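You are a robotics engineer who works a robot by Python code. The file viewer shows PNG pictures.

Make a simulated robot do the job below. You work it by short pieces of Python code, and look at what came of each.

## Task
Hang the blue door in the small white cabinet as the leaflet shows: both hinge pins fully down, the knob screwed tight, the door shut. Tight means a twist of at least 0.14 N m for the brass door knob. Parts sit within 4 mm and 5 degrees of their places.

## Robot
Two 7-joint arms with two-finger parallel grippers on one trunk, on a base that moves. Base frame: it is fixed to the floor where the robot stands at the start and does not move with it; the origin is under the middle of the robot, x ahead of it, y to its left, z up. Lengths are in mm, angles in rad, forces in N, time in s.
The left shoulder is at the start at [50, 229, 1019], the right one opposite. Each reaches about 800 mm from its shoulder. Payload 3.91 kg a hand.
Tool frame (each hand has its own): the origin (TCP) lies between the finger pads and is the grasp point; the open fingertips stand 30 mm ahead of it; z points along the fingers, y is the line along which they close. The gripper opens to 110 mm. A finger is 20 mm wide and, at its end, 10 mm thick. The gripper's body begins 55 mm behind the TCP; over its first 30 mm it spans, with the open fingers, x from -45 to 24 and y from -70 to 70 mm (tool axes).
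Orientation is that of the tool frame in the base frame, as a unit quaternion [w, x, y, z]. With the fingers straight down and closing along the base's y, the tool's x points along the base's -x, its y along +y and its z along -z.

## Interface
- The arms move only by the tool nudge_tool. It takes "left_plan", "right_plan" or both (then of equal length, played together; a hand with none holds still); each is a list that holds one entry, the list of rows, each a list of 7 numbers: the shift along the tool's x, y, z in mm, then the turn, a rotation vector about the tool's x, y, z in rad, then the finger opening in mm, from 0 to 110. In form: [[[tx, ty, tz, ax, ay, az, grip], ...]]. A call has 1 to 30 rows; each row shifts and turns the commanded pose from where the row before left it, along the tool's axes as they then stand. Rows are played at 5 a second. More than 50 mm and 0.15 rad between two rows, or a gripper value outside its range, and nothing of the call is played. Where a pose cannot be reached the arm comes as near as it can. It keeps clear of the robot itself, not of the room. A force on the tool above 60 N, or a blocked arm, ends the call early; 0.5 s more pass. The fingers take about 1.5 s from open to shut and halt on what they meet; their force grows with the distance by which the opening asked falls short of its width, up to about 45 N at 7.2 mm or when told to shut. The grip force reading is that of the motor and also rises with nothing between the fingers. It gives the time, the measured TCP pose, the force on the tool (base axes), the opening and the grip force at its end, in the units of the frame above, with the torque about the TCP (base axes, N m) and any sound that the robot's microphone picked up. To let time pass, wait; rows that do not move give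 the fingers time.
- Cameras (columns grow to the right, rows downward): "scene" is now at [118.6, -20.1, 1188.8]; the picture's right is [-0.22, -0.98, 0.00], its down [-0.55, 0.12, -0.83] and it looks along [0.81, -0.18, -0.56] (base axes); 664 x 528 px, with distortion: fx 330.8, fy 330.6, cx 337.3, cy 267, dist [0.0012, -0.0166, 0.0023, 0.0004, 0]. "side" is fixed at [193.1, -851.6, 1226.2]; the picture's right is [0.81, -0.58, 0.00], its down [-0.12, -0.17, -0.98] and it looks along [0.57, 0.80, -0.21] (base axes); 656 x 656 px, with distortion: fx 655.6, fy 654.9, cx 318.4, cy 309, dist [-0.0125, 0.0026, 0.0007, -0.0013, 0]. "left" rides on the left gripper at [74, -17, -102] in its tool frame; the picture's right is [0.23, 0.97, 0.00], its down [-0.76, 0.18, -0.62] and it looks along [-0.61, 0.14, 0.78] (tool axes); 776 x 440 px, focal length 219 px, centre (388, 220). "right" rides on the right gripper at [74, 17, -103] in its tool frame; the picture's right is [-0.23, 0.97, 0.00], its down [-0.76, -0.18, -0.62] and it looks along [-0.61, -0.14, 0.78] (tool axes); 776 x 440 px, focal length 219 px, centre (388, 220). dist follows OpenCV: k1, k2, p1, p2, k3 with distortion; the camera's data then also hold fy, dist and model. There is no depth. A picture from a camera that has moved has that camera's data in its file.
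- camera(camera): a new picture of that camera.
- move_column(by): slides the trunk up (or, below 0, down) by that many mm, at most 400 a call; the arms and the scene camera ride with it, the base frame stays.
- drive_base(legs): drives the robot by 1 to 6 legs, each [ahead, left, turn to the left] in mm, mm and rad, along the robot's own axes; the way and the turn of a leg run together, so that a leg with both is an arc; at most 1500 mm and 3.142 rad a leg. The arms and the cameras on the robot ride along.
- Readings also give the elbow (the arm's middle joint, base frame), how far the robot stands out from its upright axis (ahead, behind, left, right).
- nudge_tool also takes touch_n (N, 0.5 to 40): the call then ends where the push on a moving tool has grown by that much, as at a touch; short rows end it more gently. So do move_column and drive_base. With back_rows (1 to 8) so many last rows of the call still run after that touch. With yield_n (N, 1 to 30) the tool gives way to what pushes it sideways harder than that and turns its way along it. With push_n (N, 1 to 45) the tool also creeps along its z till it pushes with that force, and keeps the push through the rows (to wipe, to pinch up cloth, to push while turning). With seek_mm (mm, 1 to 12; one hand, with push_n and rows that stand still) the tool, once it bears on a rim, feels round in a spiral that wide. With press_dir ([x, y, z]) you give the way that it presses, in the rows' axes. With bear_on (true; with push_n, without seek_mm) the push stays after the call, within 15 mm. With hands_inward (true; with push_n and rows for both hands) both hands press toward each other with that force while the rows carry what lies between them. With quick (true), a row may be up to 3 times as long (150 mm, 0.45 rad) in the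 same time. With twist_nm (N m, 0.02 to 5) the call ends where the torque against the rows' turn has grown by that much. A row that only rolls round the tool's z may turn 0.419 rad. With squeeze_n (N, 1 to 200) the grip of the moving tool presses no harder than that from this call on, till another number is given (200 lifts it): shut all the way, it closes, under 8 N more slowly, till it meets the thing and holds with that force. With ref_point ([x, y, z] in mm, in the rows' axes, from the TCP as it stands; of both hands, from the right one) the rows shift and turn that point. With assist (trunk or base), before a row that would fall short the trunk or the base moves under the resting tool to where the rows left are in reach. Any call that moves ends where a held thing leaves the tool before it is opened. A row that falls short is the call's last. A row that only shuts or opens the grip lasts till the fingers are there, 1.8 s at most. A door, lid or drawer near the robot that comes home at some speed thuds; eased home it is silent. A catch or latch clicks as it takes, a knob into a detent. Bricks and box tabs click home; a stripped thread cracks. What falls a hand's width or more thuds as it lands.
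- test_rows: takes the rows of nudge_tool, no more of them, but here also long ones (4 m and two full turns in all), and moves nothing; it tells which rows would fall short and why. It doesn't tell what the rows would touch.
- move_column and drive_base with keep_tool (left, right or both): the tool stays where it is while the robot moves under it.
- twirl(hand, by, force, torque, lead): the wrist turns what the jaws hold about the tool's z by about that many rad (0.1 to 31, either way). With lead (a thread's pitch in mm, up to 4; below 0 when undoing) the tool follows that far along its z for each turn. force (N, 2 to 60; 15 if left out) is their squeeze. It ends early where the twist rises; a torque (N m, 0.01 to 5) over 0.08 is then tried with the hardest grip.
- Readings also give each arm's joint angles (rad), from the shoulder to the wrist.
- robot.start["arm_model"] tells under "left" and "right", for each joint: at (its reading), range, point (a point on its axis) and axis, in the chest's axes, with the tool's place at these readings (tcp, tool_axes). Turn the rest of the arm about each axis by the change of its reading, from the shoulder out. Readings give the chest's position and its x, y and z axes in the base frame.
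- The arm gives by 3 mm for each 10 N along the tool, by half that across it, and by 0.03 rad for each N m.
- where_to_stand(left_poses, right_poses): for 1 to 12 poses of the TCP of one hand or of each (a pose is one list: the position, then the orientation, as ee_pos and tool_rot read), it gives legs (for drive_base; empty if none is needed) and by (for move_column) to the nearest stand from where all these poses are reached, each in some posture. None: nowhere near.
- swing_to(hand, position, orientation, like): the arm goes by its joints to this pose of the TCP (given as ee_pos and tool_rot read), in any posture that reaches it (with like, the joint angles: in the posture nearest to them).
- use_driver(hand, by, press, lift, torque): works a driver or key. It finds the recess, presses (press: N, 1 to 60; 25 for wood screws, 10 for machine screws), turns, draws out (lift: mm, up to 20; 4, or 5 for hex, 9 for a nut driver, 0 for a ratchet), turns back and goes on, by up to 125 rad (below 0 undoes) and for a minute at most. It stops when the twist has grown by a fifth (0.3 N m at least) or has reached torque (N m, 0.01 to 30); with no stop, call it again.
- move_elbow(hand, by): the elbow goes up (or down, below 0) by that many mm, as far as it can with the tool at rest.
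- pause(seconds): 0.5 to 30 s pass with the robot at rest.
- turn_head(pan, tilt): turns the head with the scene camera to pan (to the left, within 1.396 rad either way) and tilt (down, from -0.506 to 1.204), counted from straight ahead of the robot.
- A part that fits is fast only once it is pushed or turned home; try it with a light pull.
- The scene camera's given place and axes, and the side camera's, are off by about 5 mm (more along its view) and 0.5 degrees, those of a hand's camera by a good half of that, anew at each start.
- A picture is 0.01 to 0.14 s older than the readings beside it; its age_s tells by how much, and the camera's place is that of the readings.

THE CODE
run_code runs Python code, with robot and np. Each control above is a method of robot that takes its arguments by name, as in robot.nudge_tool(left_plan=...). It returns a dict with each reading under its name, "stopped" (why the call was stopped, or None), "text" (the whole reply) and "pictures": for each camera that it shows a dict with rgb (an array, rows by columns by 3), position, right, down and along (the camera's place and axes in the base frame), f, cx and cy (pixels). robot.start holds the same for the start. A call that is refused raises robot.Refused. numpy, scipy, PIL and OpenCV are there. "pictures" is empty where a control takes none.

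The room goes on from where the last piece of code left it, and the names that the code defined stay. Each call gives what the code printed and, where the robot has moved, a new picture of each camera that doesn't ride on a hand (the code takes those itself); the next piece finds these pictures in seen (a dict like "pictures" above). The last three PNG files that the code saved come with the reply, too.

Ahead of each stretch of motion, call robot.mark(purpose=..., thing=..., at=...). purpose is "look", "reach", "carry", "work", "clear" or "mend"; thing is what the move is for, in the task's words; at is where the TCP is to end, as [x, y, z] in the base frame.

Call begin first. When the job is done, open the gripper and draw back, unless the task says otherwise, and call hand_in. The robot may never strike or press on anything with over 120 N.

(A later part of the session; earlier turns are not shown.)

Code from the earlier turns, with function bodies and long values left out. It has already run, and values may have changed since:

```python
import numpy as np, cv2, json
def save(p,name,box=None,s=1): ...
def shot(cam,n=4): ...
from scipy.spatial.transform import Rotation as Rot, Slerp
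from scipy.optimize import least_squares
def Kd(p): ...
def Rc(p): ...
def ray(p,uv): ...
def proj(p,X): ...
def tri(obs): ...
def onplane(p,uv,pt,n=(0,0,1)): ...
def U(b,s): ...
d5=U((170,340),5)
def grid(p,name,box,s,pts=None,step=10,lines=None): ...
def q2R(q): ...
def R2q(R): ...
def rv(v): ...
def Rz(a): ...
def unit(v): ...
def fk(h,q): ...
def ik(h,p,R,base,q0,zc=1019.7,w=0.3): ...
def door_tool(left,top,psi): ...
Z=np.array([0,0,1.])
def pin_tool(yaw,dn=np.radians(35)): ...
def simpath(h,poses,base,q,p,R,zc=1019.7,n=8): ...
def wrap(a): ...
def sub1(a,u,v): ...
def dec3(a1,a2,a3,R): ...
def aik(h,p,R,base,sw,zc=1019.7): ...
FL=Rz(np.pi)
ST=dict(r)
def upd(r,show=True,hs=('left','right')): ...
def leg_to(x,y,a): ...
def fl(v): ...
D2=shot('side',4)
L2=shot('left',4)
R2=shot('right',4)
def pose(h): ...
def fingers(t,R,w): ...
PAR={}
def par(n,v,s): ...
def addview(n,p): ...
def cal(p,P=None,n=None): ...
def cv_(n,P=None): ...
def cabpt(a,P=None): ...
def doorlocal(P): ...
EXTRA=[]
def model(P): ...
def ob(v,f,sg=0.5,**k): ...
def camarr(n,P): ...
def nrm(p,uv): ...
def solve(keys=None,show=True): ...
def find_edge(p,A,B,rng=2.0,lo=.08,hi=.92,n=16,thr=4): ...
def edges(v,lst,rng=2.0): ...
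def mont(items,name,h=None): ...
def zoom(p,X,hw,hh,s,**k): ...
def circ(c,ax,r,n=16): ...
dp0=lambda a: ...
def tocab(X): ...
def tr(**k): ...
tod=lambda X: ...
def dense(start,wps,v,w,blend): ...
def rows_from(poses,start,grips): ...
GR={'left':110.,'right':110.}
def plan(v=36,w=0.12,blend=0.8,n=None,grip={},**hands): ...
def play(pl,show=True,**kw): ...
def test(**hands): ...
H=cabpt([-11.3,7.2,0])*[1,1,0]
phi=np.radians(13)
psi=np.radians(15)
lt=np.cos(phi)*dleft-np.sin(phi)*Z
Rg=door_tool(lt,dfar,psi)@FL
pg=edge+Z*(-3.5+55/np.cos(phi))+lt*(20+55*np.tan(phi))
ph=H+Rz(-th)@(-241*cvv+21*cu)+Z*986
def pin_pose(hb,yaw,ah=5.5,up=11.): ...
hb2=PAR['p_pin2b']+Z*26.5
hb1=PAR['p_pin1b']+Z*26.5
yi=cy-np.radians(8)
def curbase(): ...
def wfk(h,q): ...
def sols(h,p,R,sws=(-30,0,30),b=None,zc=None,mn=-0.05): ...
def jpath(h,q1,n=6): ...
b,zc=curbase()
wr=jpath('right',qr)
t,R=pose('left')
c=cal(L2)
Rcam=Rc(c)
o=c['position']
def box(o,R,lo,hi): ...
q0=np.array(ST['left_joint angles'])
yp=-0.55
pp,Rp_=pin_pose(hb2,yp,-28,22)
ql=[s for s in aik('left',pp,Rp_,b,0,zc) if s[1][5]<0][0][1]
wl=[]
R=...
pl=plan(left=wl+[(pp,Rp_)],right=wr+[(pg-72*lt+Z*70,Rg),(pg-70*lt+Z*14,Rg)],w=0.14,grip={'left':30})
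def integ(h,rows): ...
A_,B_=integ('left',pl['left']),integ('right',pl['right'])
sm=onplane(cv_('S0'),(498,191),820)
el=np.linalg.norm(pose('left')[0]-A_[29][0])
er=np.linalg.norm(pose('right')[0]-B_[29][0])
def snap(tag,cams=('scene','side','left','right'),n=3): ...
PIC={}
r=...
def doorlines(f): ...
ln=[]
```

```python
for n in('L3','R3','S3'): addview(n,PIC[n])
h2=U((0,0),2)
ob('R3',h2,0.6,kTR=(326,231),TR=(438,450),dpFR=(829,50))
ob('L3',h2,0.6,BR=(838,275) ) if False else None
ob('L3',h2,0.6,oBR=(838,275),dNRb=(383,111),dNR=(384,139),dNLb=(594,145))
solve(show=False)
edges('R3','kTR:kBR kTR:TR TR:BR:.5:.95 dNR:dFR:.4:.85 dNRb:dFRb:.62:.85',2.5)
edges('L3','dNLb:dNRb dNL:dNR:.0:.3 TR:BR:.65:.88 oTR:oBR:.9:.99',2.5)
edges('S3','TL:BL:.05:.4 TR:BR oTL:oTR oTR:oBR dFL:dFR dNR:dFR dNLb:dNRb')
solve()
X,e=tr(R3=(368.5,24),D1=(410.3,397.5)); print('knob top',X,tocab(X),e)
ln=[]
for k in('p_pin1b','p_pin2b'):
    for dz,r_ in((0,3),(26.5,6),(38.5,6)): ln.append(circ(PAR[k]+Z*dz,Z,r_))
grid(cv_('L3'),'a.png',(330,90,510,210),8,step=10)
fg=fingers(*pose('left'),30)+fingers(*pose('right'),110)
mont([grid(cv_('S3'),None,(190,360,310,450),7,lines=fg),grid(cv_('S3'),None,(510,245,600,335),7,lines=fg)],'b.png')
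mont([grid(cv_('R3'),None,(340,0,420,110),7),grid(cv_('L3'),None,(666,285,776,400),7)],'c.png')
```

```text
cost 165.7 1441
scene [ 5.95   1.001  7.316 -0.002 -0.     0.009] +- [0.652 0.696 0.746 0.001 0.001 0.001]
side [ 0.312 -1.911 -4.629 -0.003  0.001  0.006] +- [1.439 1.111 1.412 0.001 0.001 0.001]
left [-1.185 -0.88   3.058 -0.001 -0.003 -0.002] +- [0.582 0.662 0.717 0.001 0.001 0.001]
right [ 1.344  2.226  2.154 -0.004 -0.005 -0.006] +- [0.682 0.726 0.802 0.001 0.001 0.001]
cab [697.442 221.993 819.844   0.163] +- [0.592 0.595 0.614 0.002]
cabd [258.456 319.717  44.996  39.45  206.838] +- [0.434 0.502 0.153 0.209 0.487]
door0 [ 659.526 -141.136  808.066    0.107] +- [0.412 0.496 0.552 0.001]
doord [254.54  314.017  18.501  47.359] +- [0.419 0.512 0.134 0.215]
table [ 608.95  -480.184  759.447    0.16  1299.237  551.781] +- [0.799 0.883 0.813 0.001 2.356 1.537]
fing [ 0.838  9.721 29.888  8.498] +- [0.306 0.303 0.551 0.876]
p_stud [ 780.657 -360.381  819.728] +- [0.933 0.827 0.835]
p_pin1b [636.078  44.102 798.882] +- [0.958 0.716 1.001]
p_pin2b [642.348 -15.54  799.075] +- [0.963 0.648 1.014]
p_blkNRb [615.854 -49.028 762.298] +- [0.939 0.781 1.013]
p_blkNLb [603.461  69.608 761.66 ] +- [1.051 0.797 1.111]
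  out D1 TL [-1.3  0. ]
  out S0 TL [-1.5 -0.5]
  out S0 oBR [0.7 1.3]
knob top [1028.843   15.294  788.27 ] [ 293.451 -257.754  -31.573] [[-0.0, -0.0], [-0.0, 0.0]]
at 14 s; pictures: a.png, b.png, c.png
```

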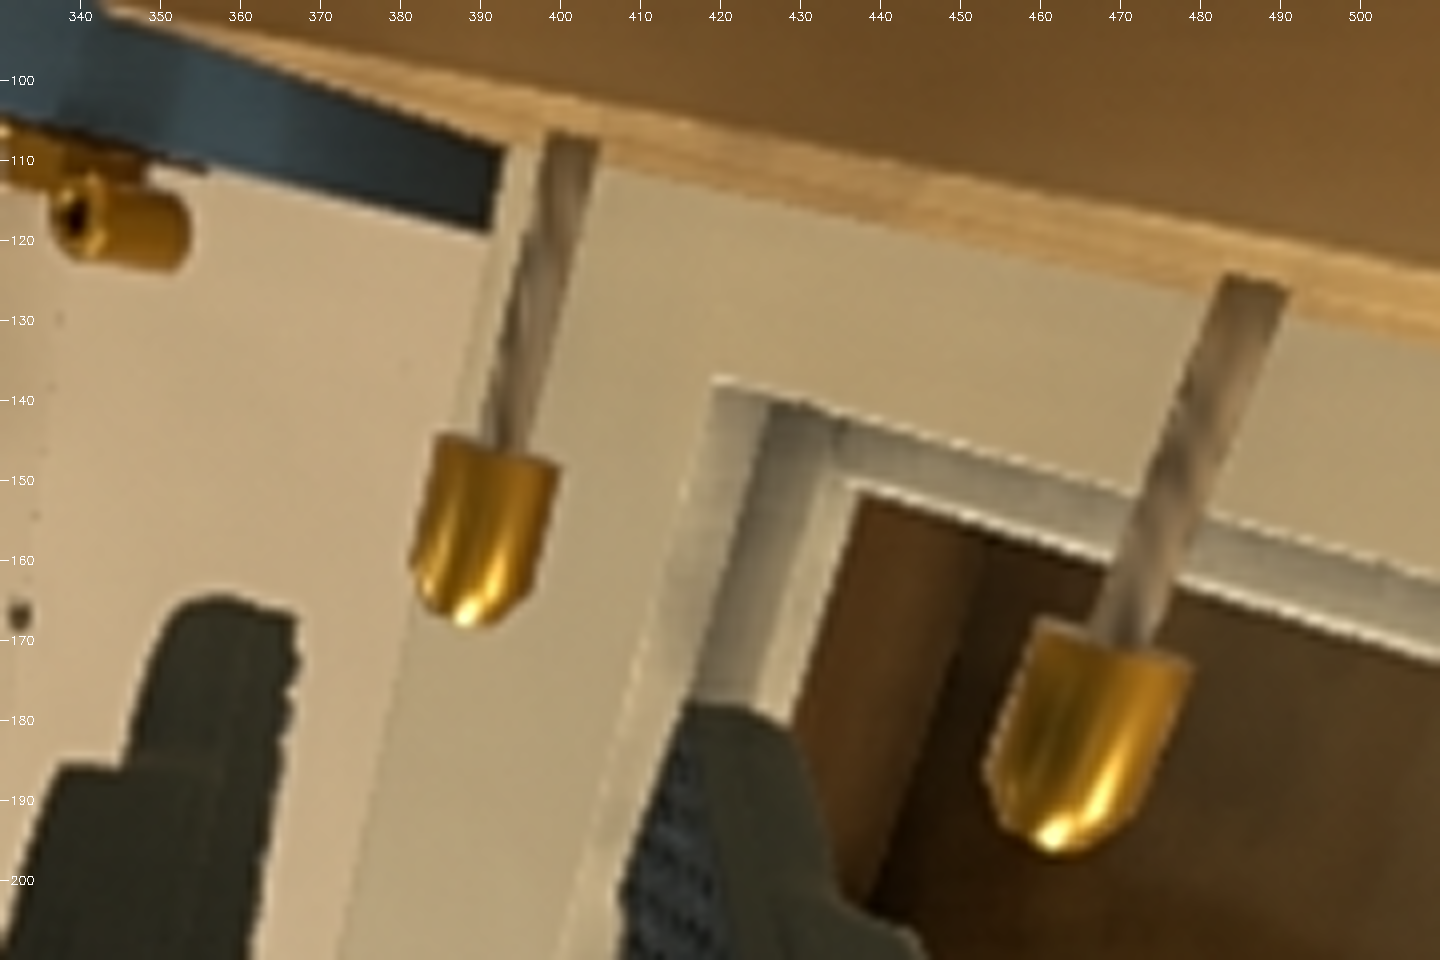

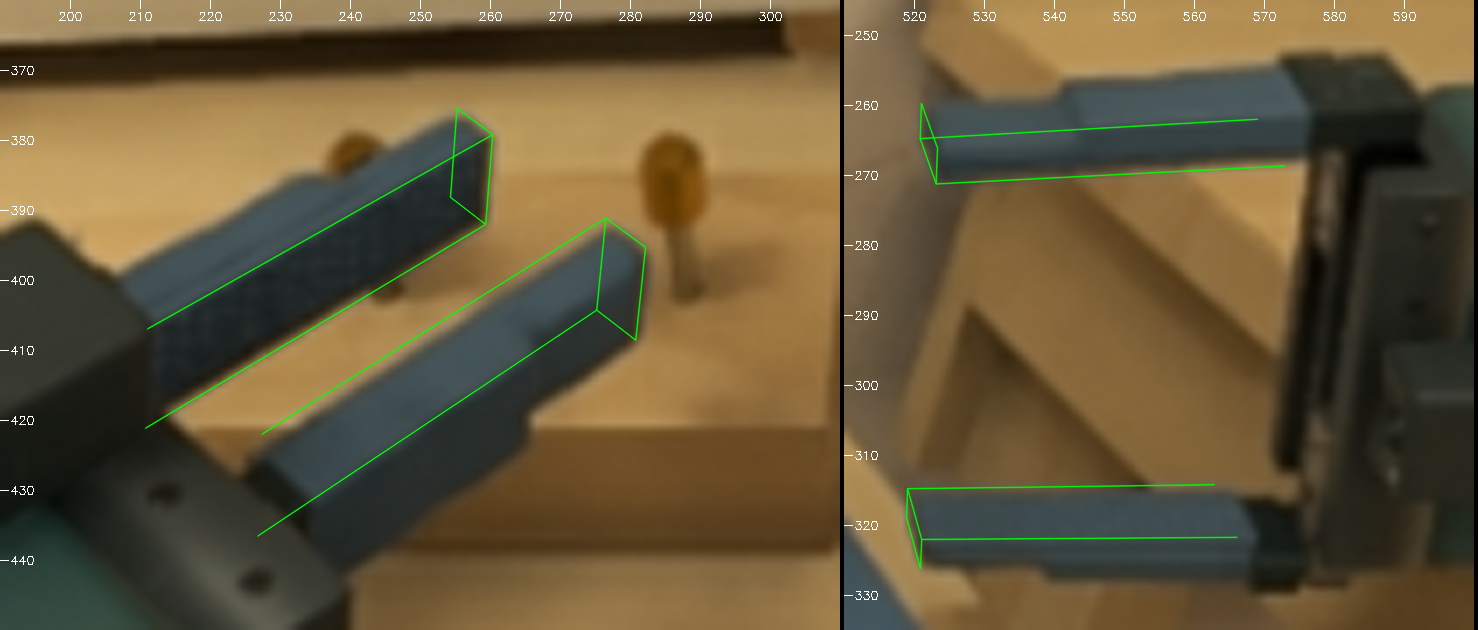

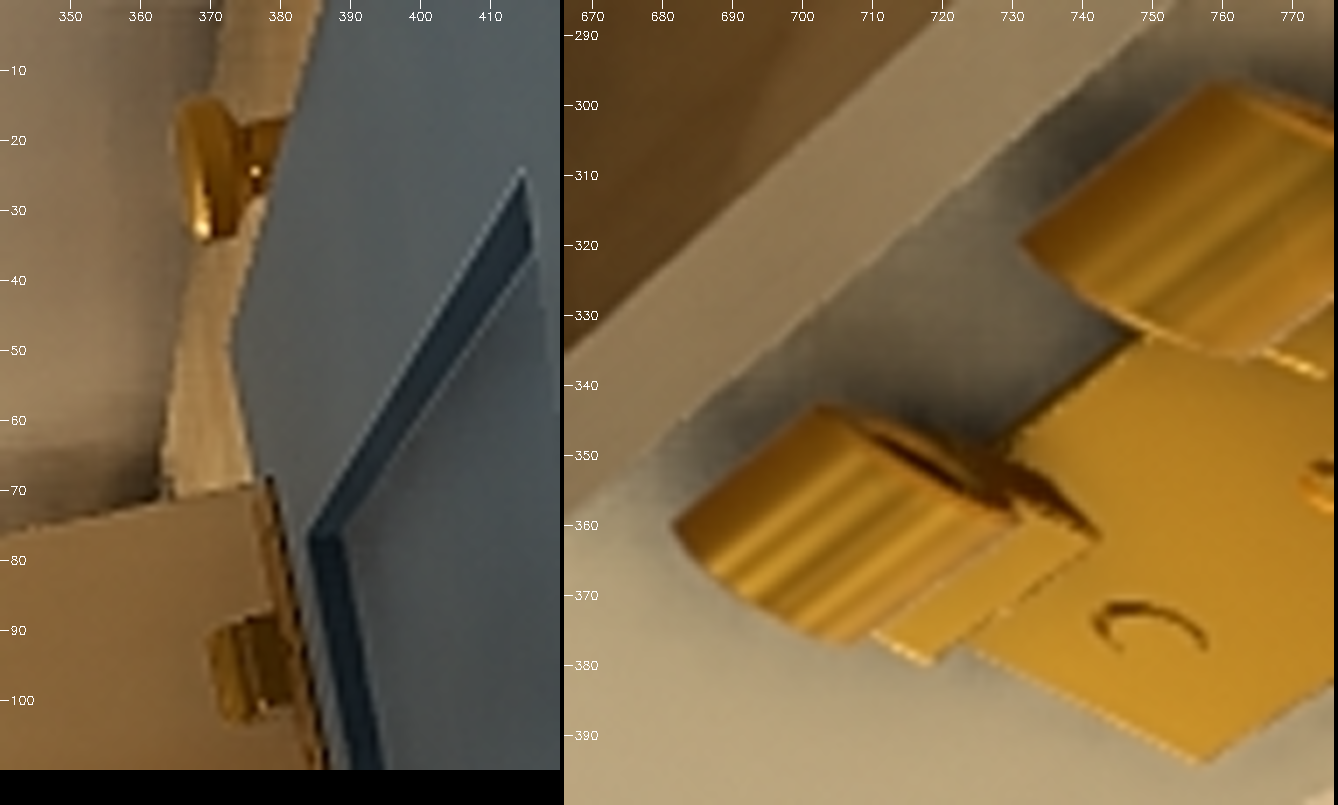

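```python
FV=['S3']
def fextra(P,M):
    g,hw,tz,tk=P['fing']
    for n in FV:
        for h in('left','right'):
            t,R=PIC[n]['hands'][h]; w_=PIC[n]['w'][h]/2; t=t+P['t_'+n+h]
            for sy in(1,-1):
                for sx in(1,-1): M['%s%s%+d%+d'%(n[1:],h[0],sx,sy)]=t+R@[sx*hw,sy*(w_+g),tz]
EXTRA.append(fextra)
for h in('left','right'): par('t_S3'+h,[0,0,0],0.5)
a8=U((330,90),8)
ob('L3',a8,0.5,pin2b=(572,138),pin1b=(1258,285))
ob('L3',a8,0.8,**{'3l+1-1':(297,617),'3l+1+1':(686,703),'3l-1+1':(619,890)})
ob('S3',U((190,360),7),0.7,**{'3l+1+1':(484,222),'3l-1-1':(612,225),'3l-1+1':(488,137)})
ob('S3',U((510-844/7,245),7),0.7,**{'3r-1-1':(937,181),'3r+1+1':(909,491)})
ob('R3',U((180,130-170),4),1.2,**{'3r+1-1':(504,908),'3r-1-1':(551,995),'3r+1+1':(1174,763),'3r-1+1':(1175,873)})
solve(show=False)
for k in('scene','left','right','cab','door0','p_pin1b','p_pin2b','t_S3left','t_S3right','v_L3','v_R3'): print(k,PAR[k])
dz=U((226,411),14)
X2,e=tr(L3=a8(498,450),D1=dz(200,297)); print('hb2',X2,X2-PAR['p_pin2b'],e)
X,e=tr(L3=a8(466,626),D1=dz(196,143)); print('top2',X,X-PAR['p_pin2b'],e)
X1,e=tr(L3=a8(1116,640),D1=d5(244,409)); print('hb1',X1,X1-PAR['p_pin1b'],e)
X,e=tr(L3=a8(1045,852),D1=d5(242,354)); print('top1',X,X-PAR['p_pin1b'],e)
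print('head centre from scene',onplane(cv_('S3'),U((190,360),7)(674,182),X2[2]+7.5))
c=cv_('L3'); n_=Rz(yp)[:,0]
f=lambda x,y:onplane(c,a8(x,y),X1,unit((X1-c['position'])*[1,1,0]))
print('head dia',np.linalg.norm(f(1038,617)-f(1194,662)),'shaft',np.linalg.norm(f(1222,275)-f(1292,293)),'cyl h',(f(982,768)-f(1038,617)))
```

```text
scene [ 5.989  0.808  7.417 -0.002 -0.     0.009]
left [-0.922 -0.994  3.068 -0.002 -0.003 -0.003]
right [ 1.271  1.626  1.945 -0.006 -0.005 -0.006]
cab [697.637 222.196 819.821   0.164]
door0 [ 659.907 -141.009  807.992    0.108]
p_pin1b [635.675  43.965 799.946]
p_pin2b [641.937 -15.742 799.906]
t_S3left [-0.109 -0.277 -0.042]
t_S3right [-0.442 -0.054  0.068]
v_L3 [ 0.343 -0.237 -0.112  0.    -0.    -0.   ]
v_R3 [-0.398 -0.156 -0.13  -0.    -0.001 -0.001]
hb2 [641.22  -15.981 826.407] [-0.717 -0.238 26.502] [[-0.1, -0.6], [-0.0, -0.3]]
top2 [641.832 -15.228 843.528] [-0.104  0.514 43.622] [[0.0, 0.2], [0.0, 0.1]]
hb1 [634.7    43.398 825.799] [-0.975 -0.567 25.853] [[-0.1, -1.1], [-0.1, -0.4]]
top1 [635.244  44.224 843.815] [-0.43   0.26  43.869] [[-0.1, -0.5], [-0.1, -0.2]]
head centre from scene [640.277 -16.254 833.907]
head dia 12.254130785893253 shaft 5.012900183442497 cyl h [-0.012 -0.105 12.636]
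at 14 s; pictures: none, as the robot has not moved
```

```python
hb2=np.array([641.1,-16.0,826.2]); hb1=np.array([634.8,43.6,826.2])
dw,dh,dt,ds=PAR['doord']; dfar=Rz(PAR['door0'][3])[:,0]; dleft=Rz(PAR['door0'][3])[:,1]
lt=np.cos(phi)*dleft-np.sin(phi)*Z; Rg=door_tool(lt,dfar,psi)@FL
edge=dp0([dt,-dw,160]); pg=edge+Z*(-3.5+55/np.cos(phi))+lt*(19+55*np.tan(phi))
pL=pin_pose(hb2,yp,5.0,11.)
pl=plan(left=[pin_pose(hb2,yp,-14,12),pL],right=[(pg-55*lt,Rg),(pg,Rg)],v=8,blend=0.4)
r=play(pl,touch_n=8)
print(pose('left')[0]-pL[0],pose('right')[0]-pg)
snap('4')
ln=[circ(hb2+Z*dz_,Z,6) for dz_ in(0,12.5)]
fg=fingers(*pose('left'),30)
mont([grid(cal(PIC['L4']),None,(330,110,450,220),7,lines=ln),grid(cal(PIC['S4']),None,(240,350,330,440),8)],'a.png')
grid(cal(PIC['R4']),'b.png',(0,0,776,440),2,step=40,lines=doorlines(dp0));
```

```text
t 17.4 stopped: None base [214.7, -130.7, 0.247] chest z 1018.9
  left [621.2, -3.2, 845.1] [0.594, 0.211, 0.758, -0.166] F [-0.3, 0.2, 0.1] M [-0.02, -0.02, 0.03] w 30.1 0.0 q [ 0.37  0.65 -0.79  2.31  0.31 -0.72  0.46] elb [271. 298. 784.]
  right [843.5, -344.3, 835.8] [-0.622, 0.779, -0.041, 0.067] F [-0.2, 0.1, -1.4] M [-0.01, 0.02, 0.01] w 110.1 0.0 q [ 1.58  1.08 -2.13  1.09  0.24  1.16 -0.48] elb [ 547. -564. 1010.]
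  >> left joints allow a turn about the tool's z of: [5.411, -2.094]
  >> right joints allow a turn about the tool's z of: [3.491, -2.618]
[0.653 0.199 0.642] [0.478 2.011 0.477]
at 17 s; pictures: scene, side, a.png, b.png
```

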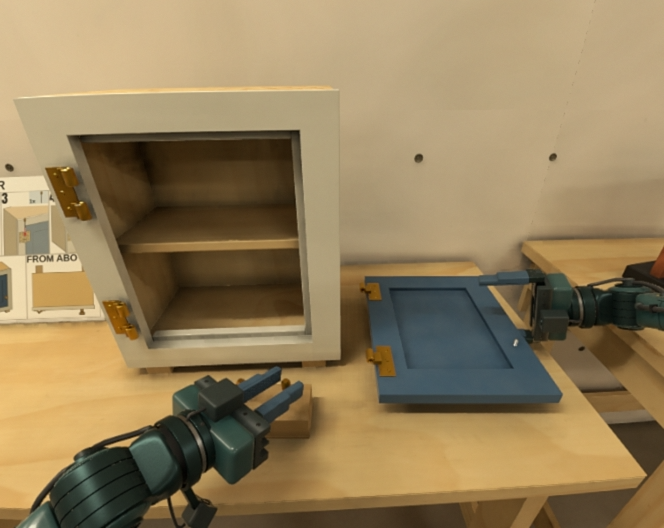

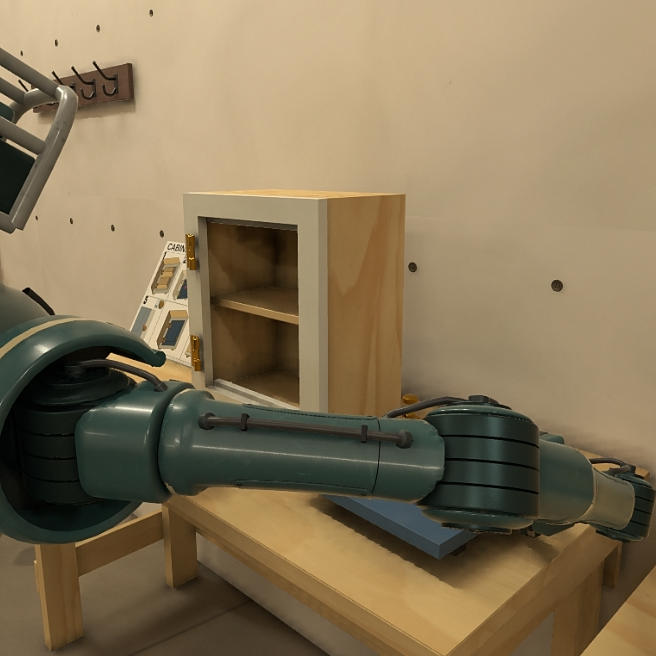

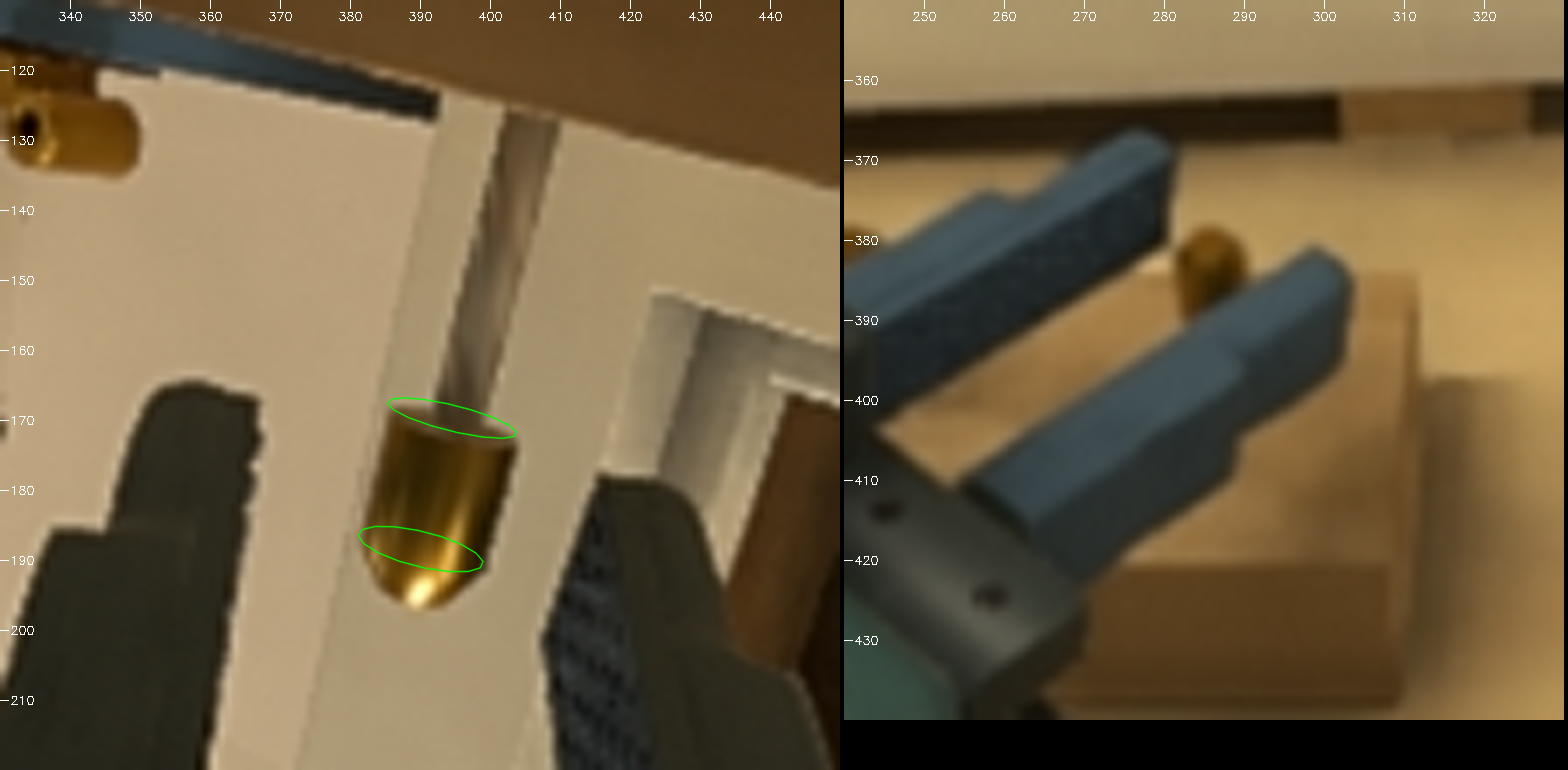

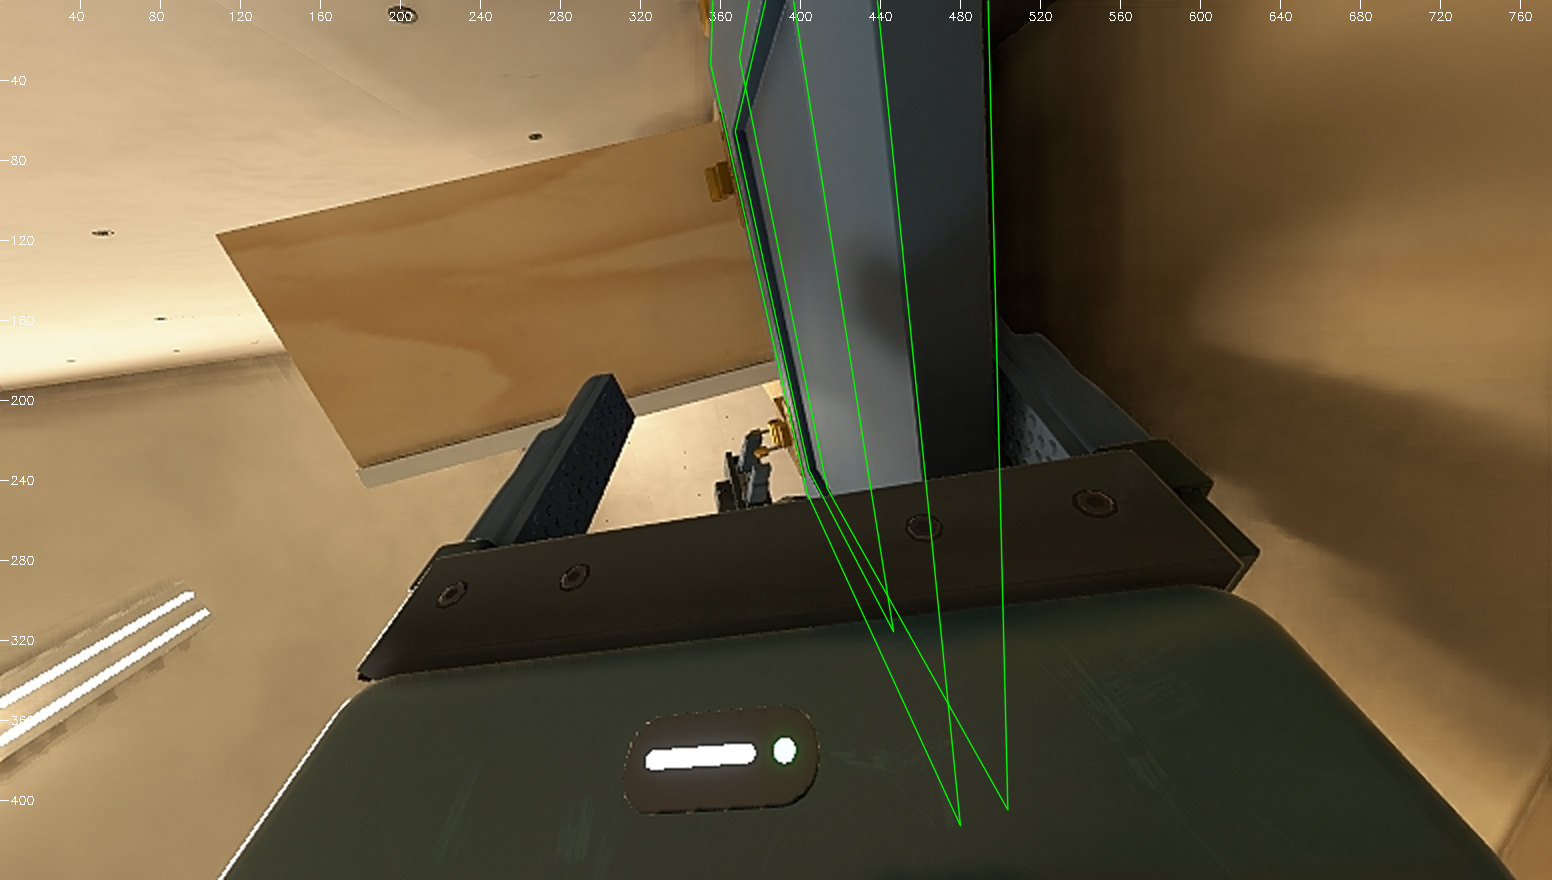

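```python
def rel(h,dp,n,g=None,rot=None,about=None,ease=False):
    p,R=pose(h); dp=np.array(dp,float); rot=np.zeros(3) if rot is None else np.array(rot,float); c=p if about is None else np.array(about,float)
    k=np.arange(n); sp=np.minimum(1,np.minimum(k+1,n-k)/3.) if ease else np.ones(n); u=np.cumsum(sp)/sp.sum()
    ps=[(c+rv(rot*s)@(p-c)+dp*s,rv(rot*s)@R) for s in u]
    gs=[GR[h]]*n if g is None else ([g]*n if np.isscalar(g) else g)
    return rows_from(ps,(p,R),gs)
def still(g,n): return [[0.,0,0,0,0,0,float(g)] for _ in range(n)]
pl={'left':still(0,11),'right':rel('right',Z*11-dleft*4,8,g=[98,85,72,59,46,33,20,0])+still(0,3)}
r=play(pl)
snap('5')
mont([grid(cal(PIC['L5']),None,(330,110,450,220),7,lines=ln),grid(cal(PIC['S5']),None,(240,350,330,440),8)],'a.png')
grid(cal(PIC['R5']),'b.png',(0,0,776,440),2,step=40);
```

```text
t 19.6 stopped: None base [214.7, -130.7, 0.247] chest z 1018.9
  left [621.4, -3.1, 845.4] [0.591, 0.213, 0.76, -0.166] F [-0.8, 0.6, 0.7] M [-0.02, -0.07, 0.03] w 10.9 44.8 q [ 0.38  0.65 -0.79  2.31  0.31 -0.73  0.46] elb [267. 296. 785.]
  right [841.9, -347.6, 846.6] [-0.625, 0.777, -0.039, 0.066] F [0.3, 3.0, -0.1] M [0.07, -0.07, 0.01] w 19.0 45.0 q [ 1.6   1.09 -2.12  1.09  0.23  1.17 -0.47] elb [ 547. -564. 1011.]
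  >> left_mean force: [0.05, -0.4, 1.57]
  >> right_mean force: [-0.14, 2.79, -0.07]
  >> left joints allow a turn about the tool's z of: [5.411, -2.094]
  >> right joints allow a turn about the tool's z of: [3.491, -2.793]
at 20 s; pictures: scene, side, a.png, b.png
```

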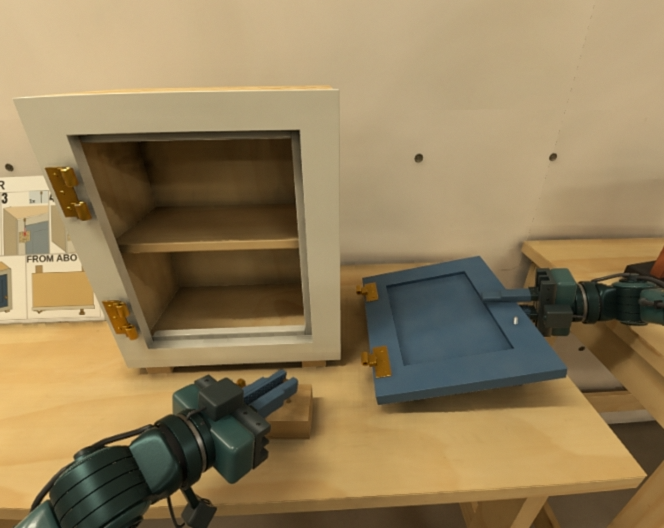

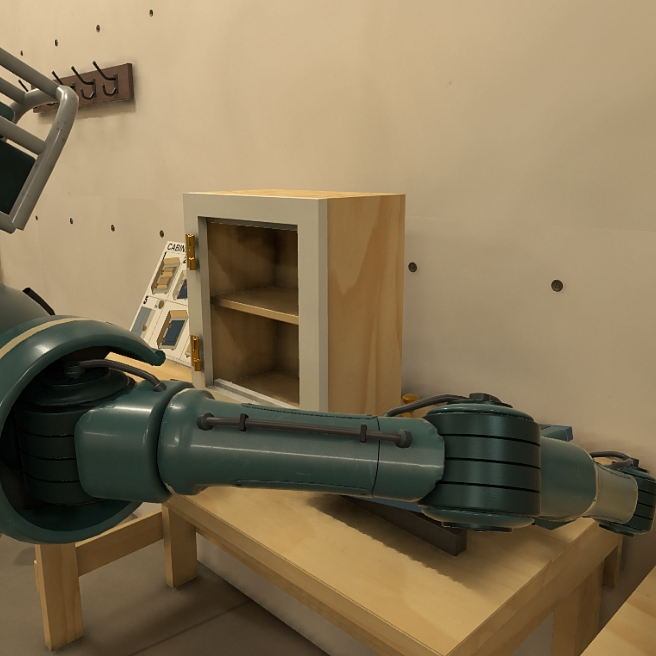

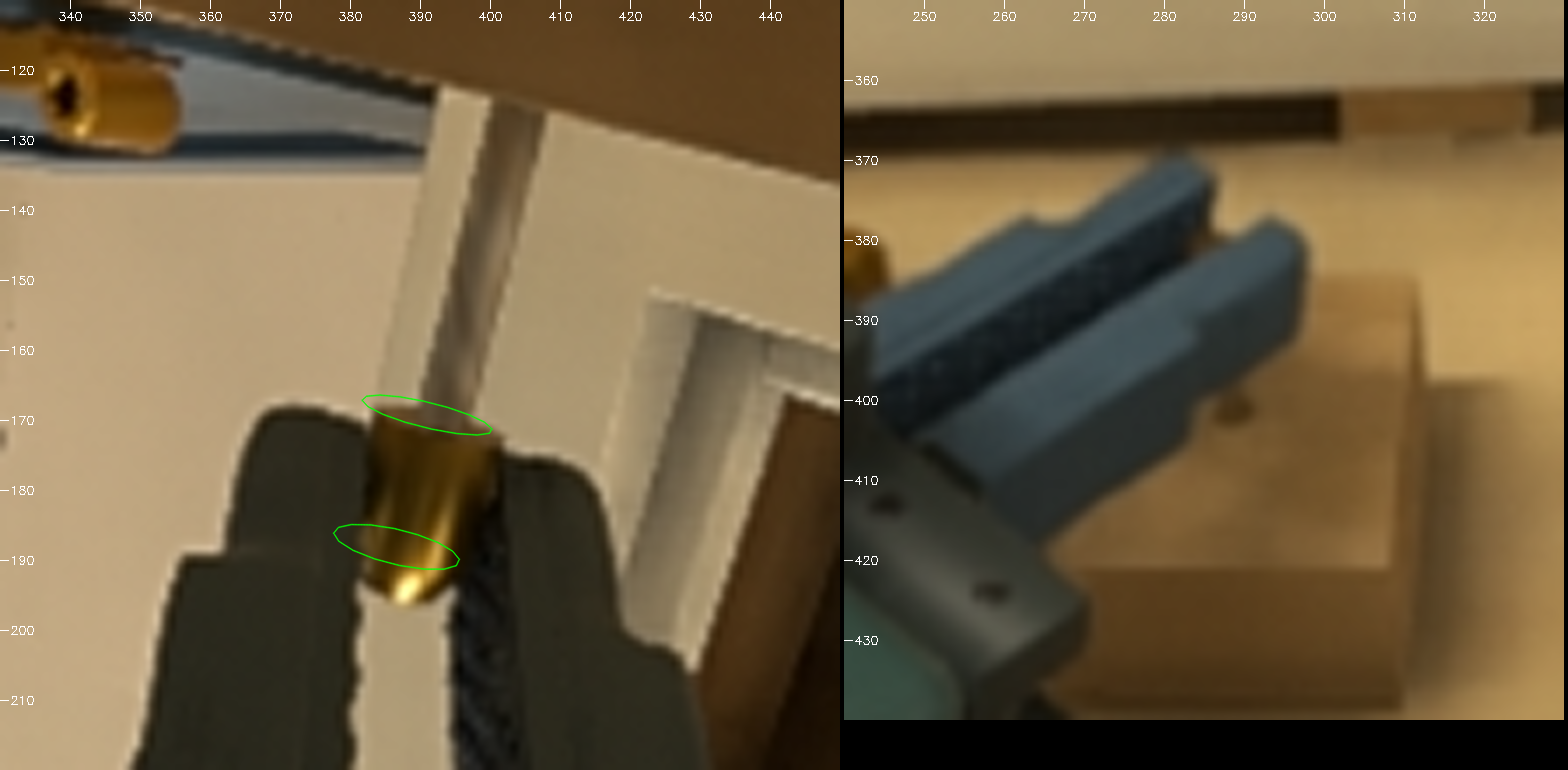

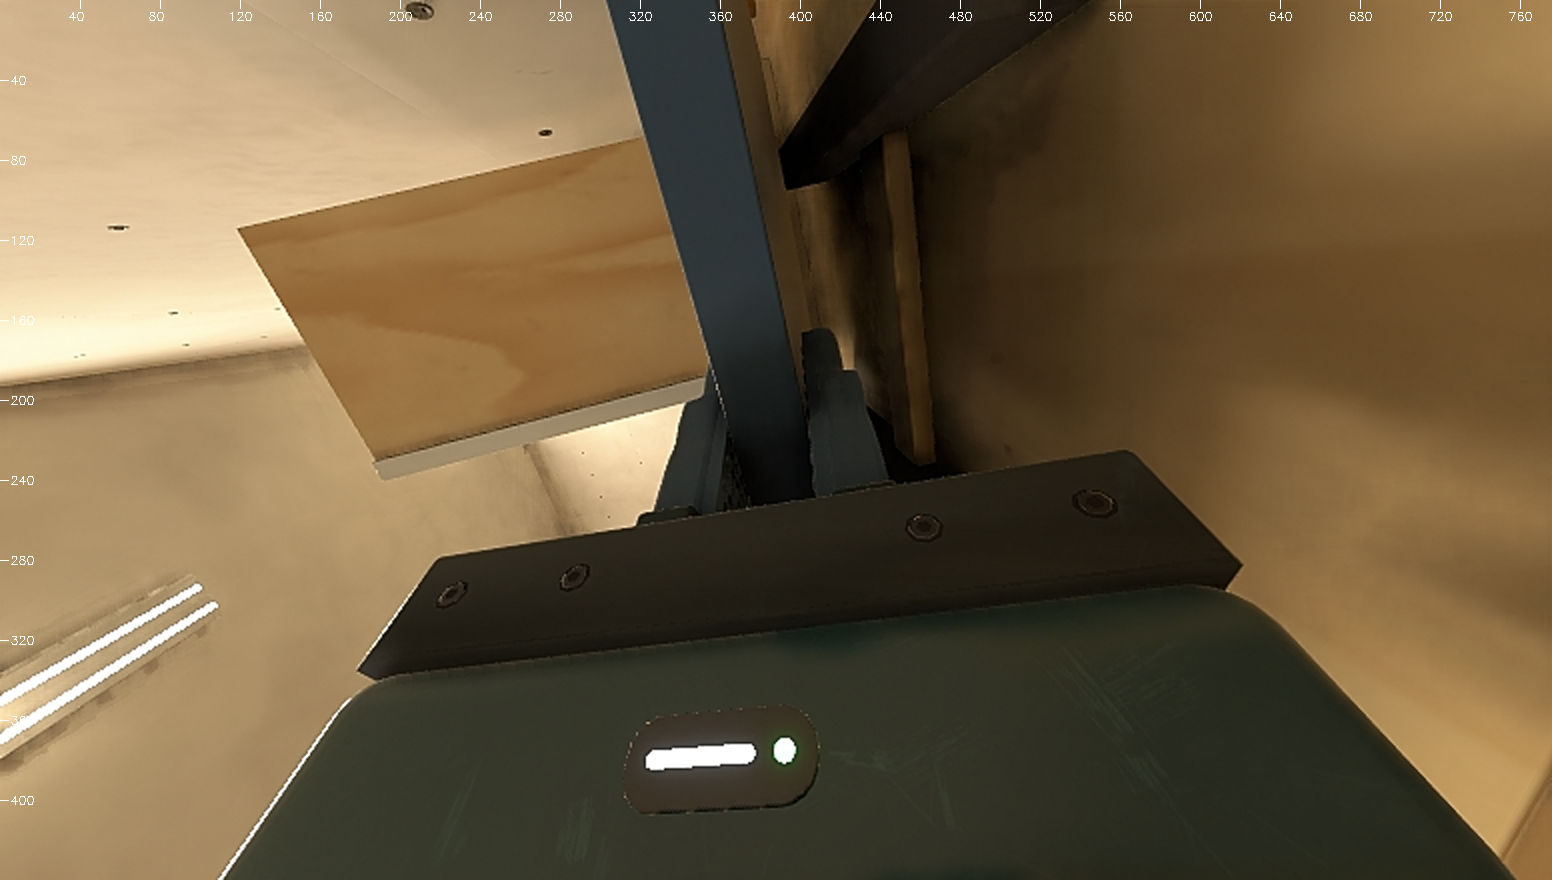

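```python
RdT=Rg.T@np.array([np.cross(lt,dfar),lt,dfar]).T; tdT=-RdT@np.array([dt/2,-dw+21,160])
def door_now(hp=None):
    t,R=hp or pose('right'); return t+R@tdT,R@RdT
def fit_door(init,items,pts=(),rng=3,sig=(4,0.02),it=2):
    t,R=init; D_={k:np.array(a,float) for k,a in doorlocal(PAR).items()}; x=np.zeros(6)
    for i in range(it):
        E=[]; tt,RR=t+x[:3],rv(x[3:])@R
        for p,lst in items:
            for e in lst.split():
                a=e.split(':'); lo,hi=(float(a[2]),float(a[3])) if len(a)>2 else (.08,.92)
                uv=find_edge(p,tt+RR@D_[a[0]],tt+RR@D_[a[1]],rng if i==0 else 1.5,lo,hi)
                if uv is not None: E.append((p,Rc(p),D_[a[0]],D_[a[1]],np.c_[nrm(p,uv),np.ones(len(uv))],e))
                elif i==it-1: print('no edge',p['cam'],e)
        def f(x,sep=False):
            tt,RR=t+x[:3],rv(x[3:])@R; r_=[]
            for p,C,a,b_,xy,e in E:
                l=np.cross((tt+RR@a-p['position'])@C,(tt+RR@b_-p['position'])@C); r_.append(xy@l/np.hypot(l[0],l[1])*p['f']/(1 if sep else 0.25*np.sqrt(len(xy)/2)))
            for p,a,uv in pts: r_.append((proj(p,tt+RR@(D_[a] if isinstance(a,str) else np.array(a)))[0]-uv)/(1 if sep else .5))
            if sep: return r_
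            g=np.array([dt/2,-dw+21,160]); return np.concatenate(r_+[(tt+RR@g-t-R@g)/sig[0],x[3:]/sig[1]])
        x=least_squares(f,x,loss='soft_l1',f_scale=2,x_scale='jac').x
    rr=f(x,True); print([(e[0]['cam'],e[5],round(float(a.mean()),2)) for e,a in zip(E,rr)],[a.round(1) for a in rr[len(E):]])
    return t+x[:3],rv(x[3:])@R
robot.mark(purpose='carry',thing='blue door (right hand) and hinge pin (left hand)',at=fl(ph))
pl={'left':rel('left',Z*62,9,ease=True),'right':rel('right',Z*75,9,ease=True)}
r=play(pl)
snap('6')
td,Rd=door_now()
grid(cal(PIC['S6']),'a.png',(220,190,620,420),4,step=20,lines=doorlines(lambda a:td+Rd@a))
grid(cal(PIC['L6']),'b.png',(150,0,550,240),4,step=20,lines=doorlines(lambda a:td+Rd@a));
```

```text
t 22.5 stopped: None base [214.7, -130.7, 0.247] chest z 1019.2
  left [620.3, -2.4, 907.7] [0.59, 0.213, 0.761, -0.165] F [-0.1, -0.1, -0.7] M [-0.03, 0.0, -0.02] w 10.9 45.0 q [ 0.54  0.63 -0.75  2.39  0.44 -0.92  0.49] elb [308. 302. 806.]
  right [843.7, -350.7, 923.1] [-0.623, 0.779, -0.042, 0.066] F [1.1, 0.5, -6.9] M [-0.77, -0.06, 0.04] w 19.0 45.1 q [ 1.82  1.15 -2.15  1.19  0.12  1.15 -0.27] elb [ 526. -577. 1044.]
  >> left joints allow a turn about the tool's z of: [5.411, -2.094]
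  >> right joints allow a turn about the tool's z of: [3.316, -2.967]
at 22 s; pictures: scene, side, a.png, b.png
```

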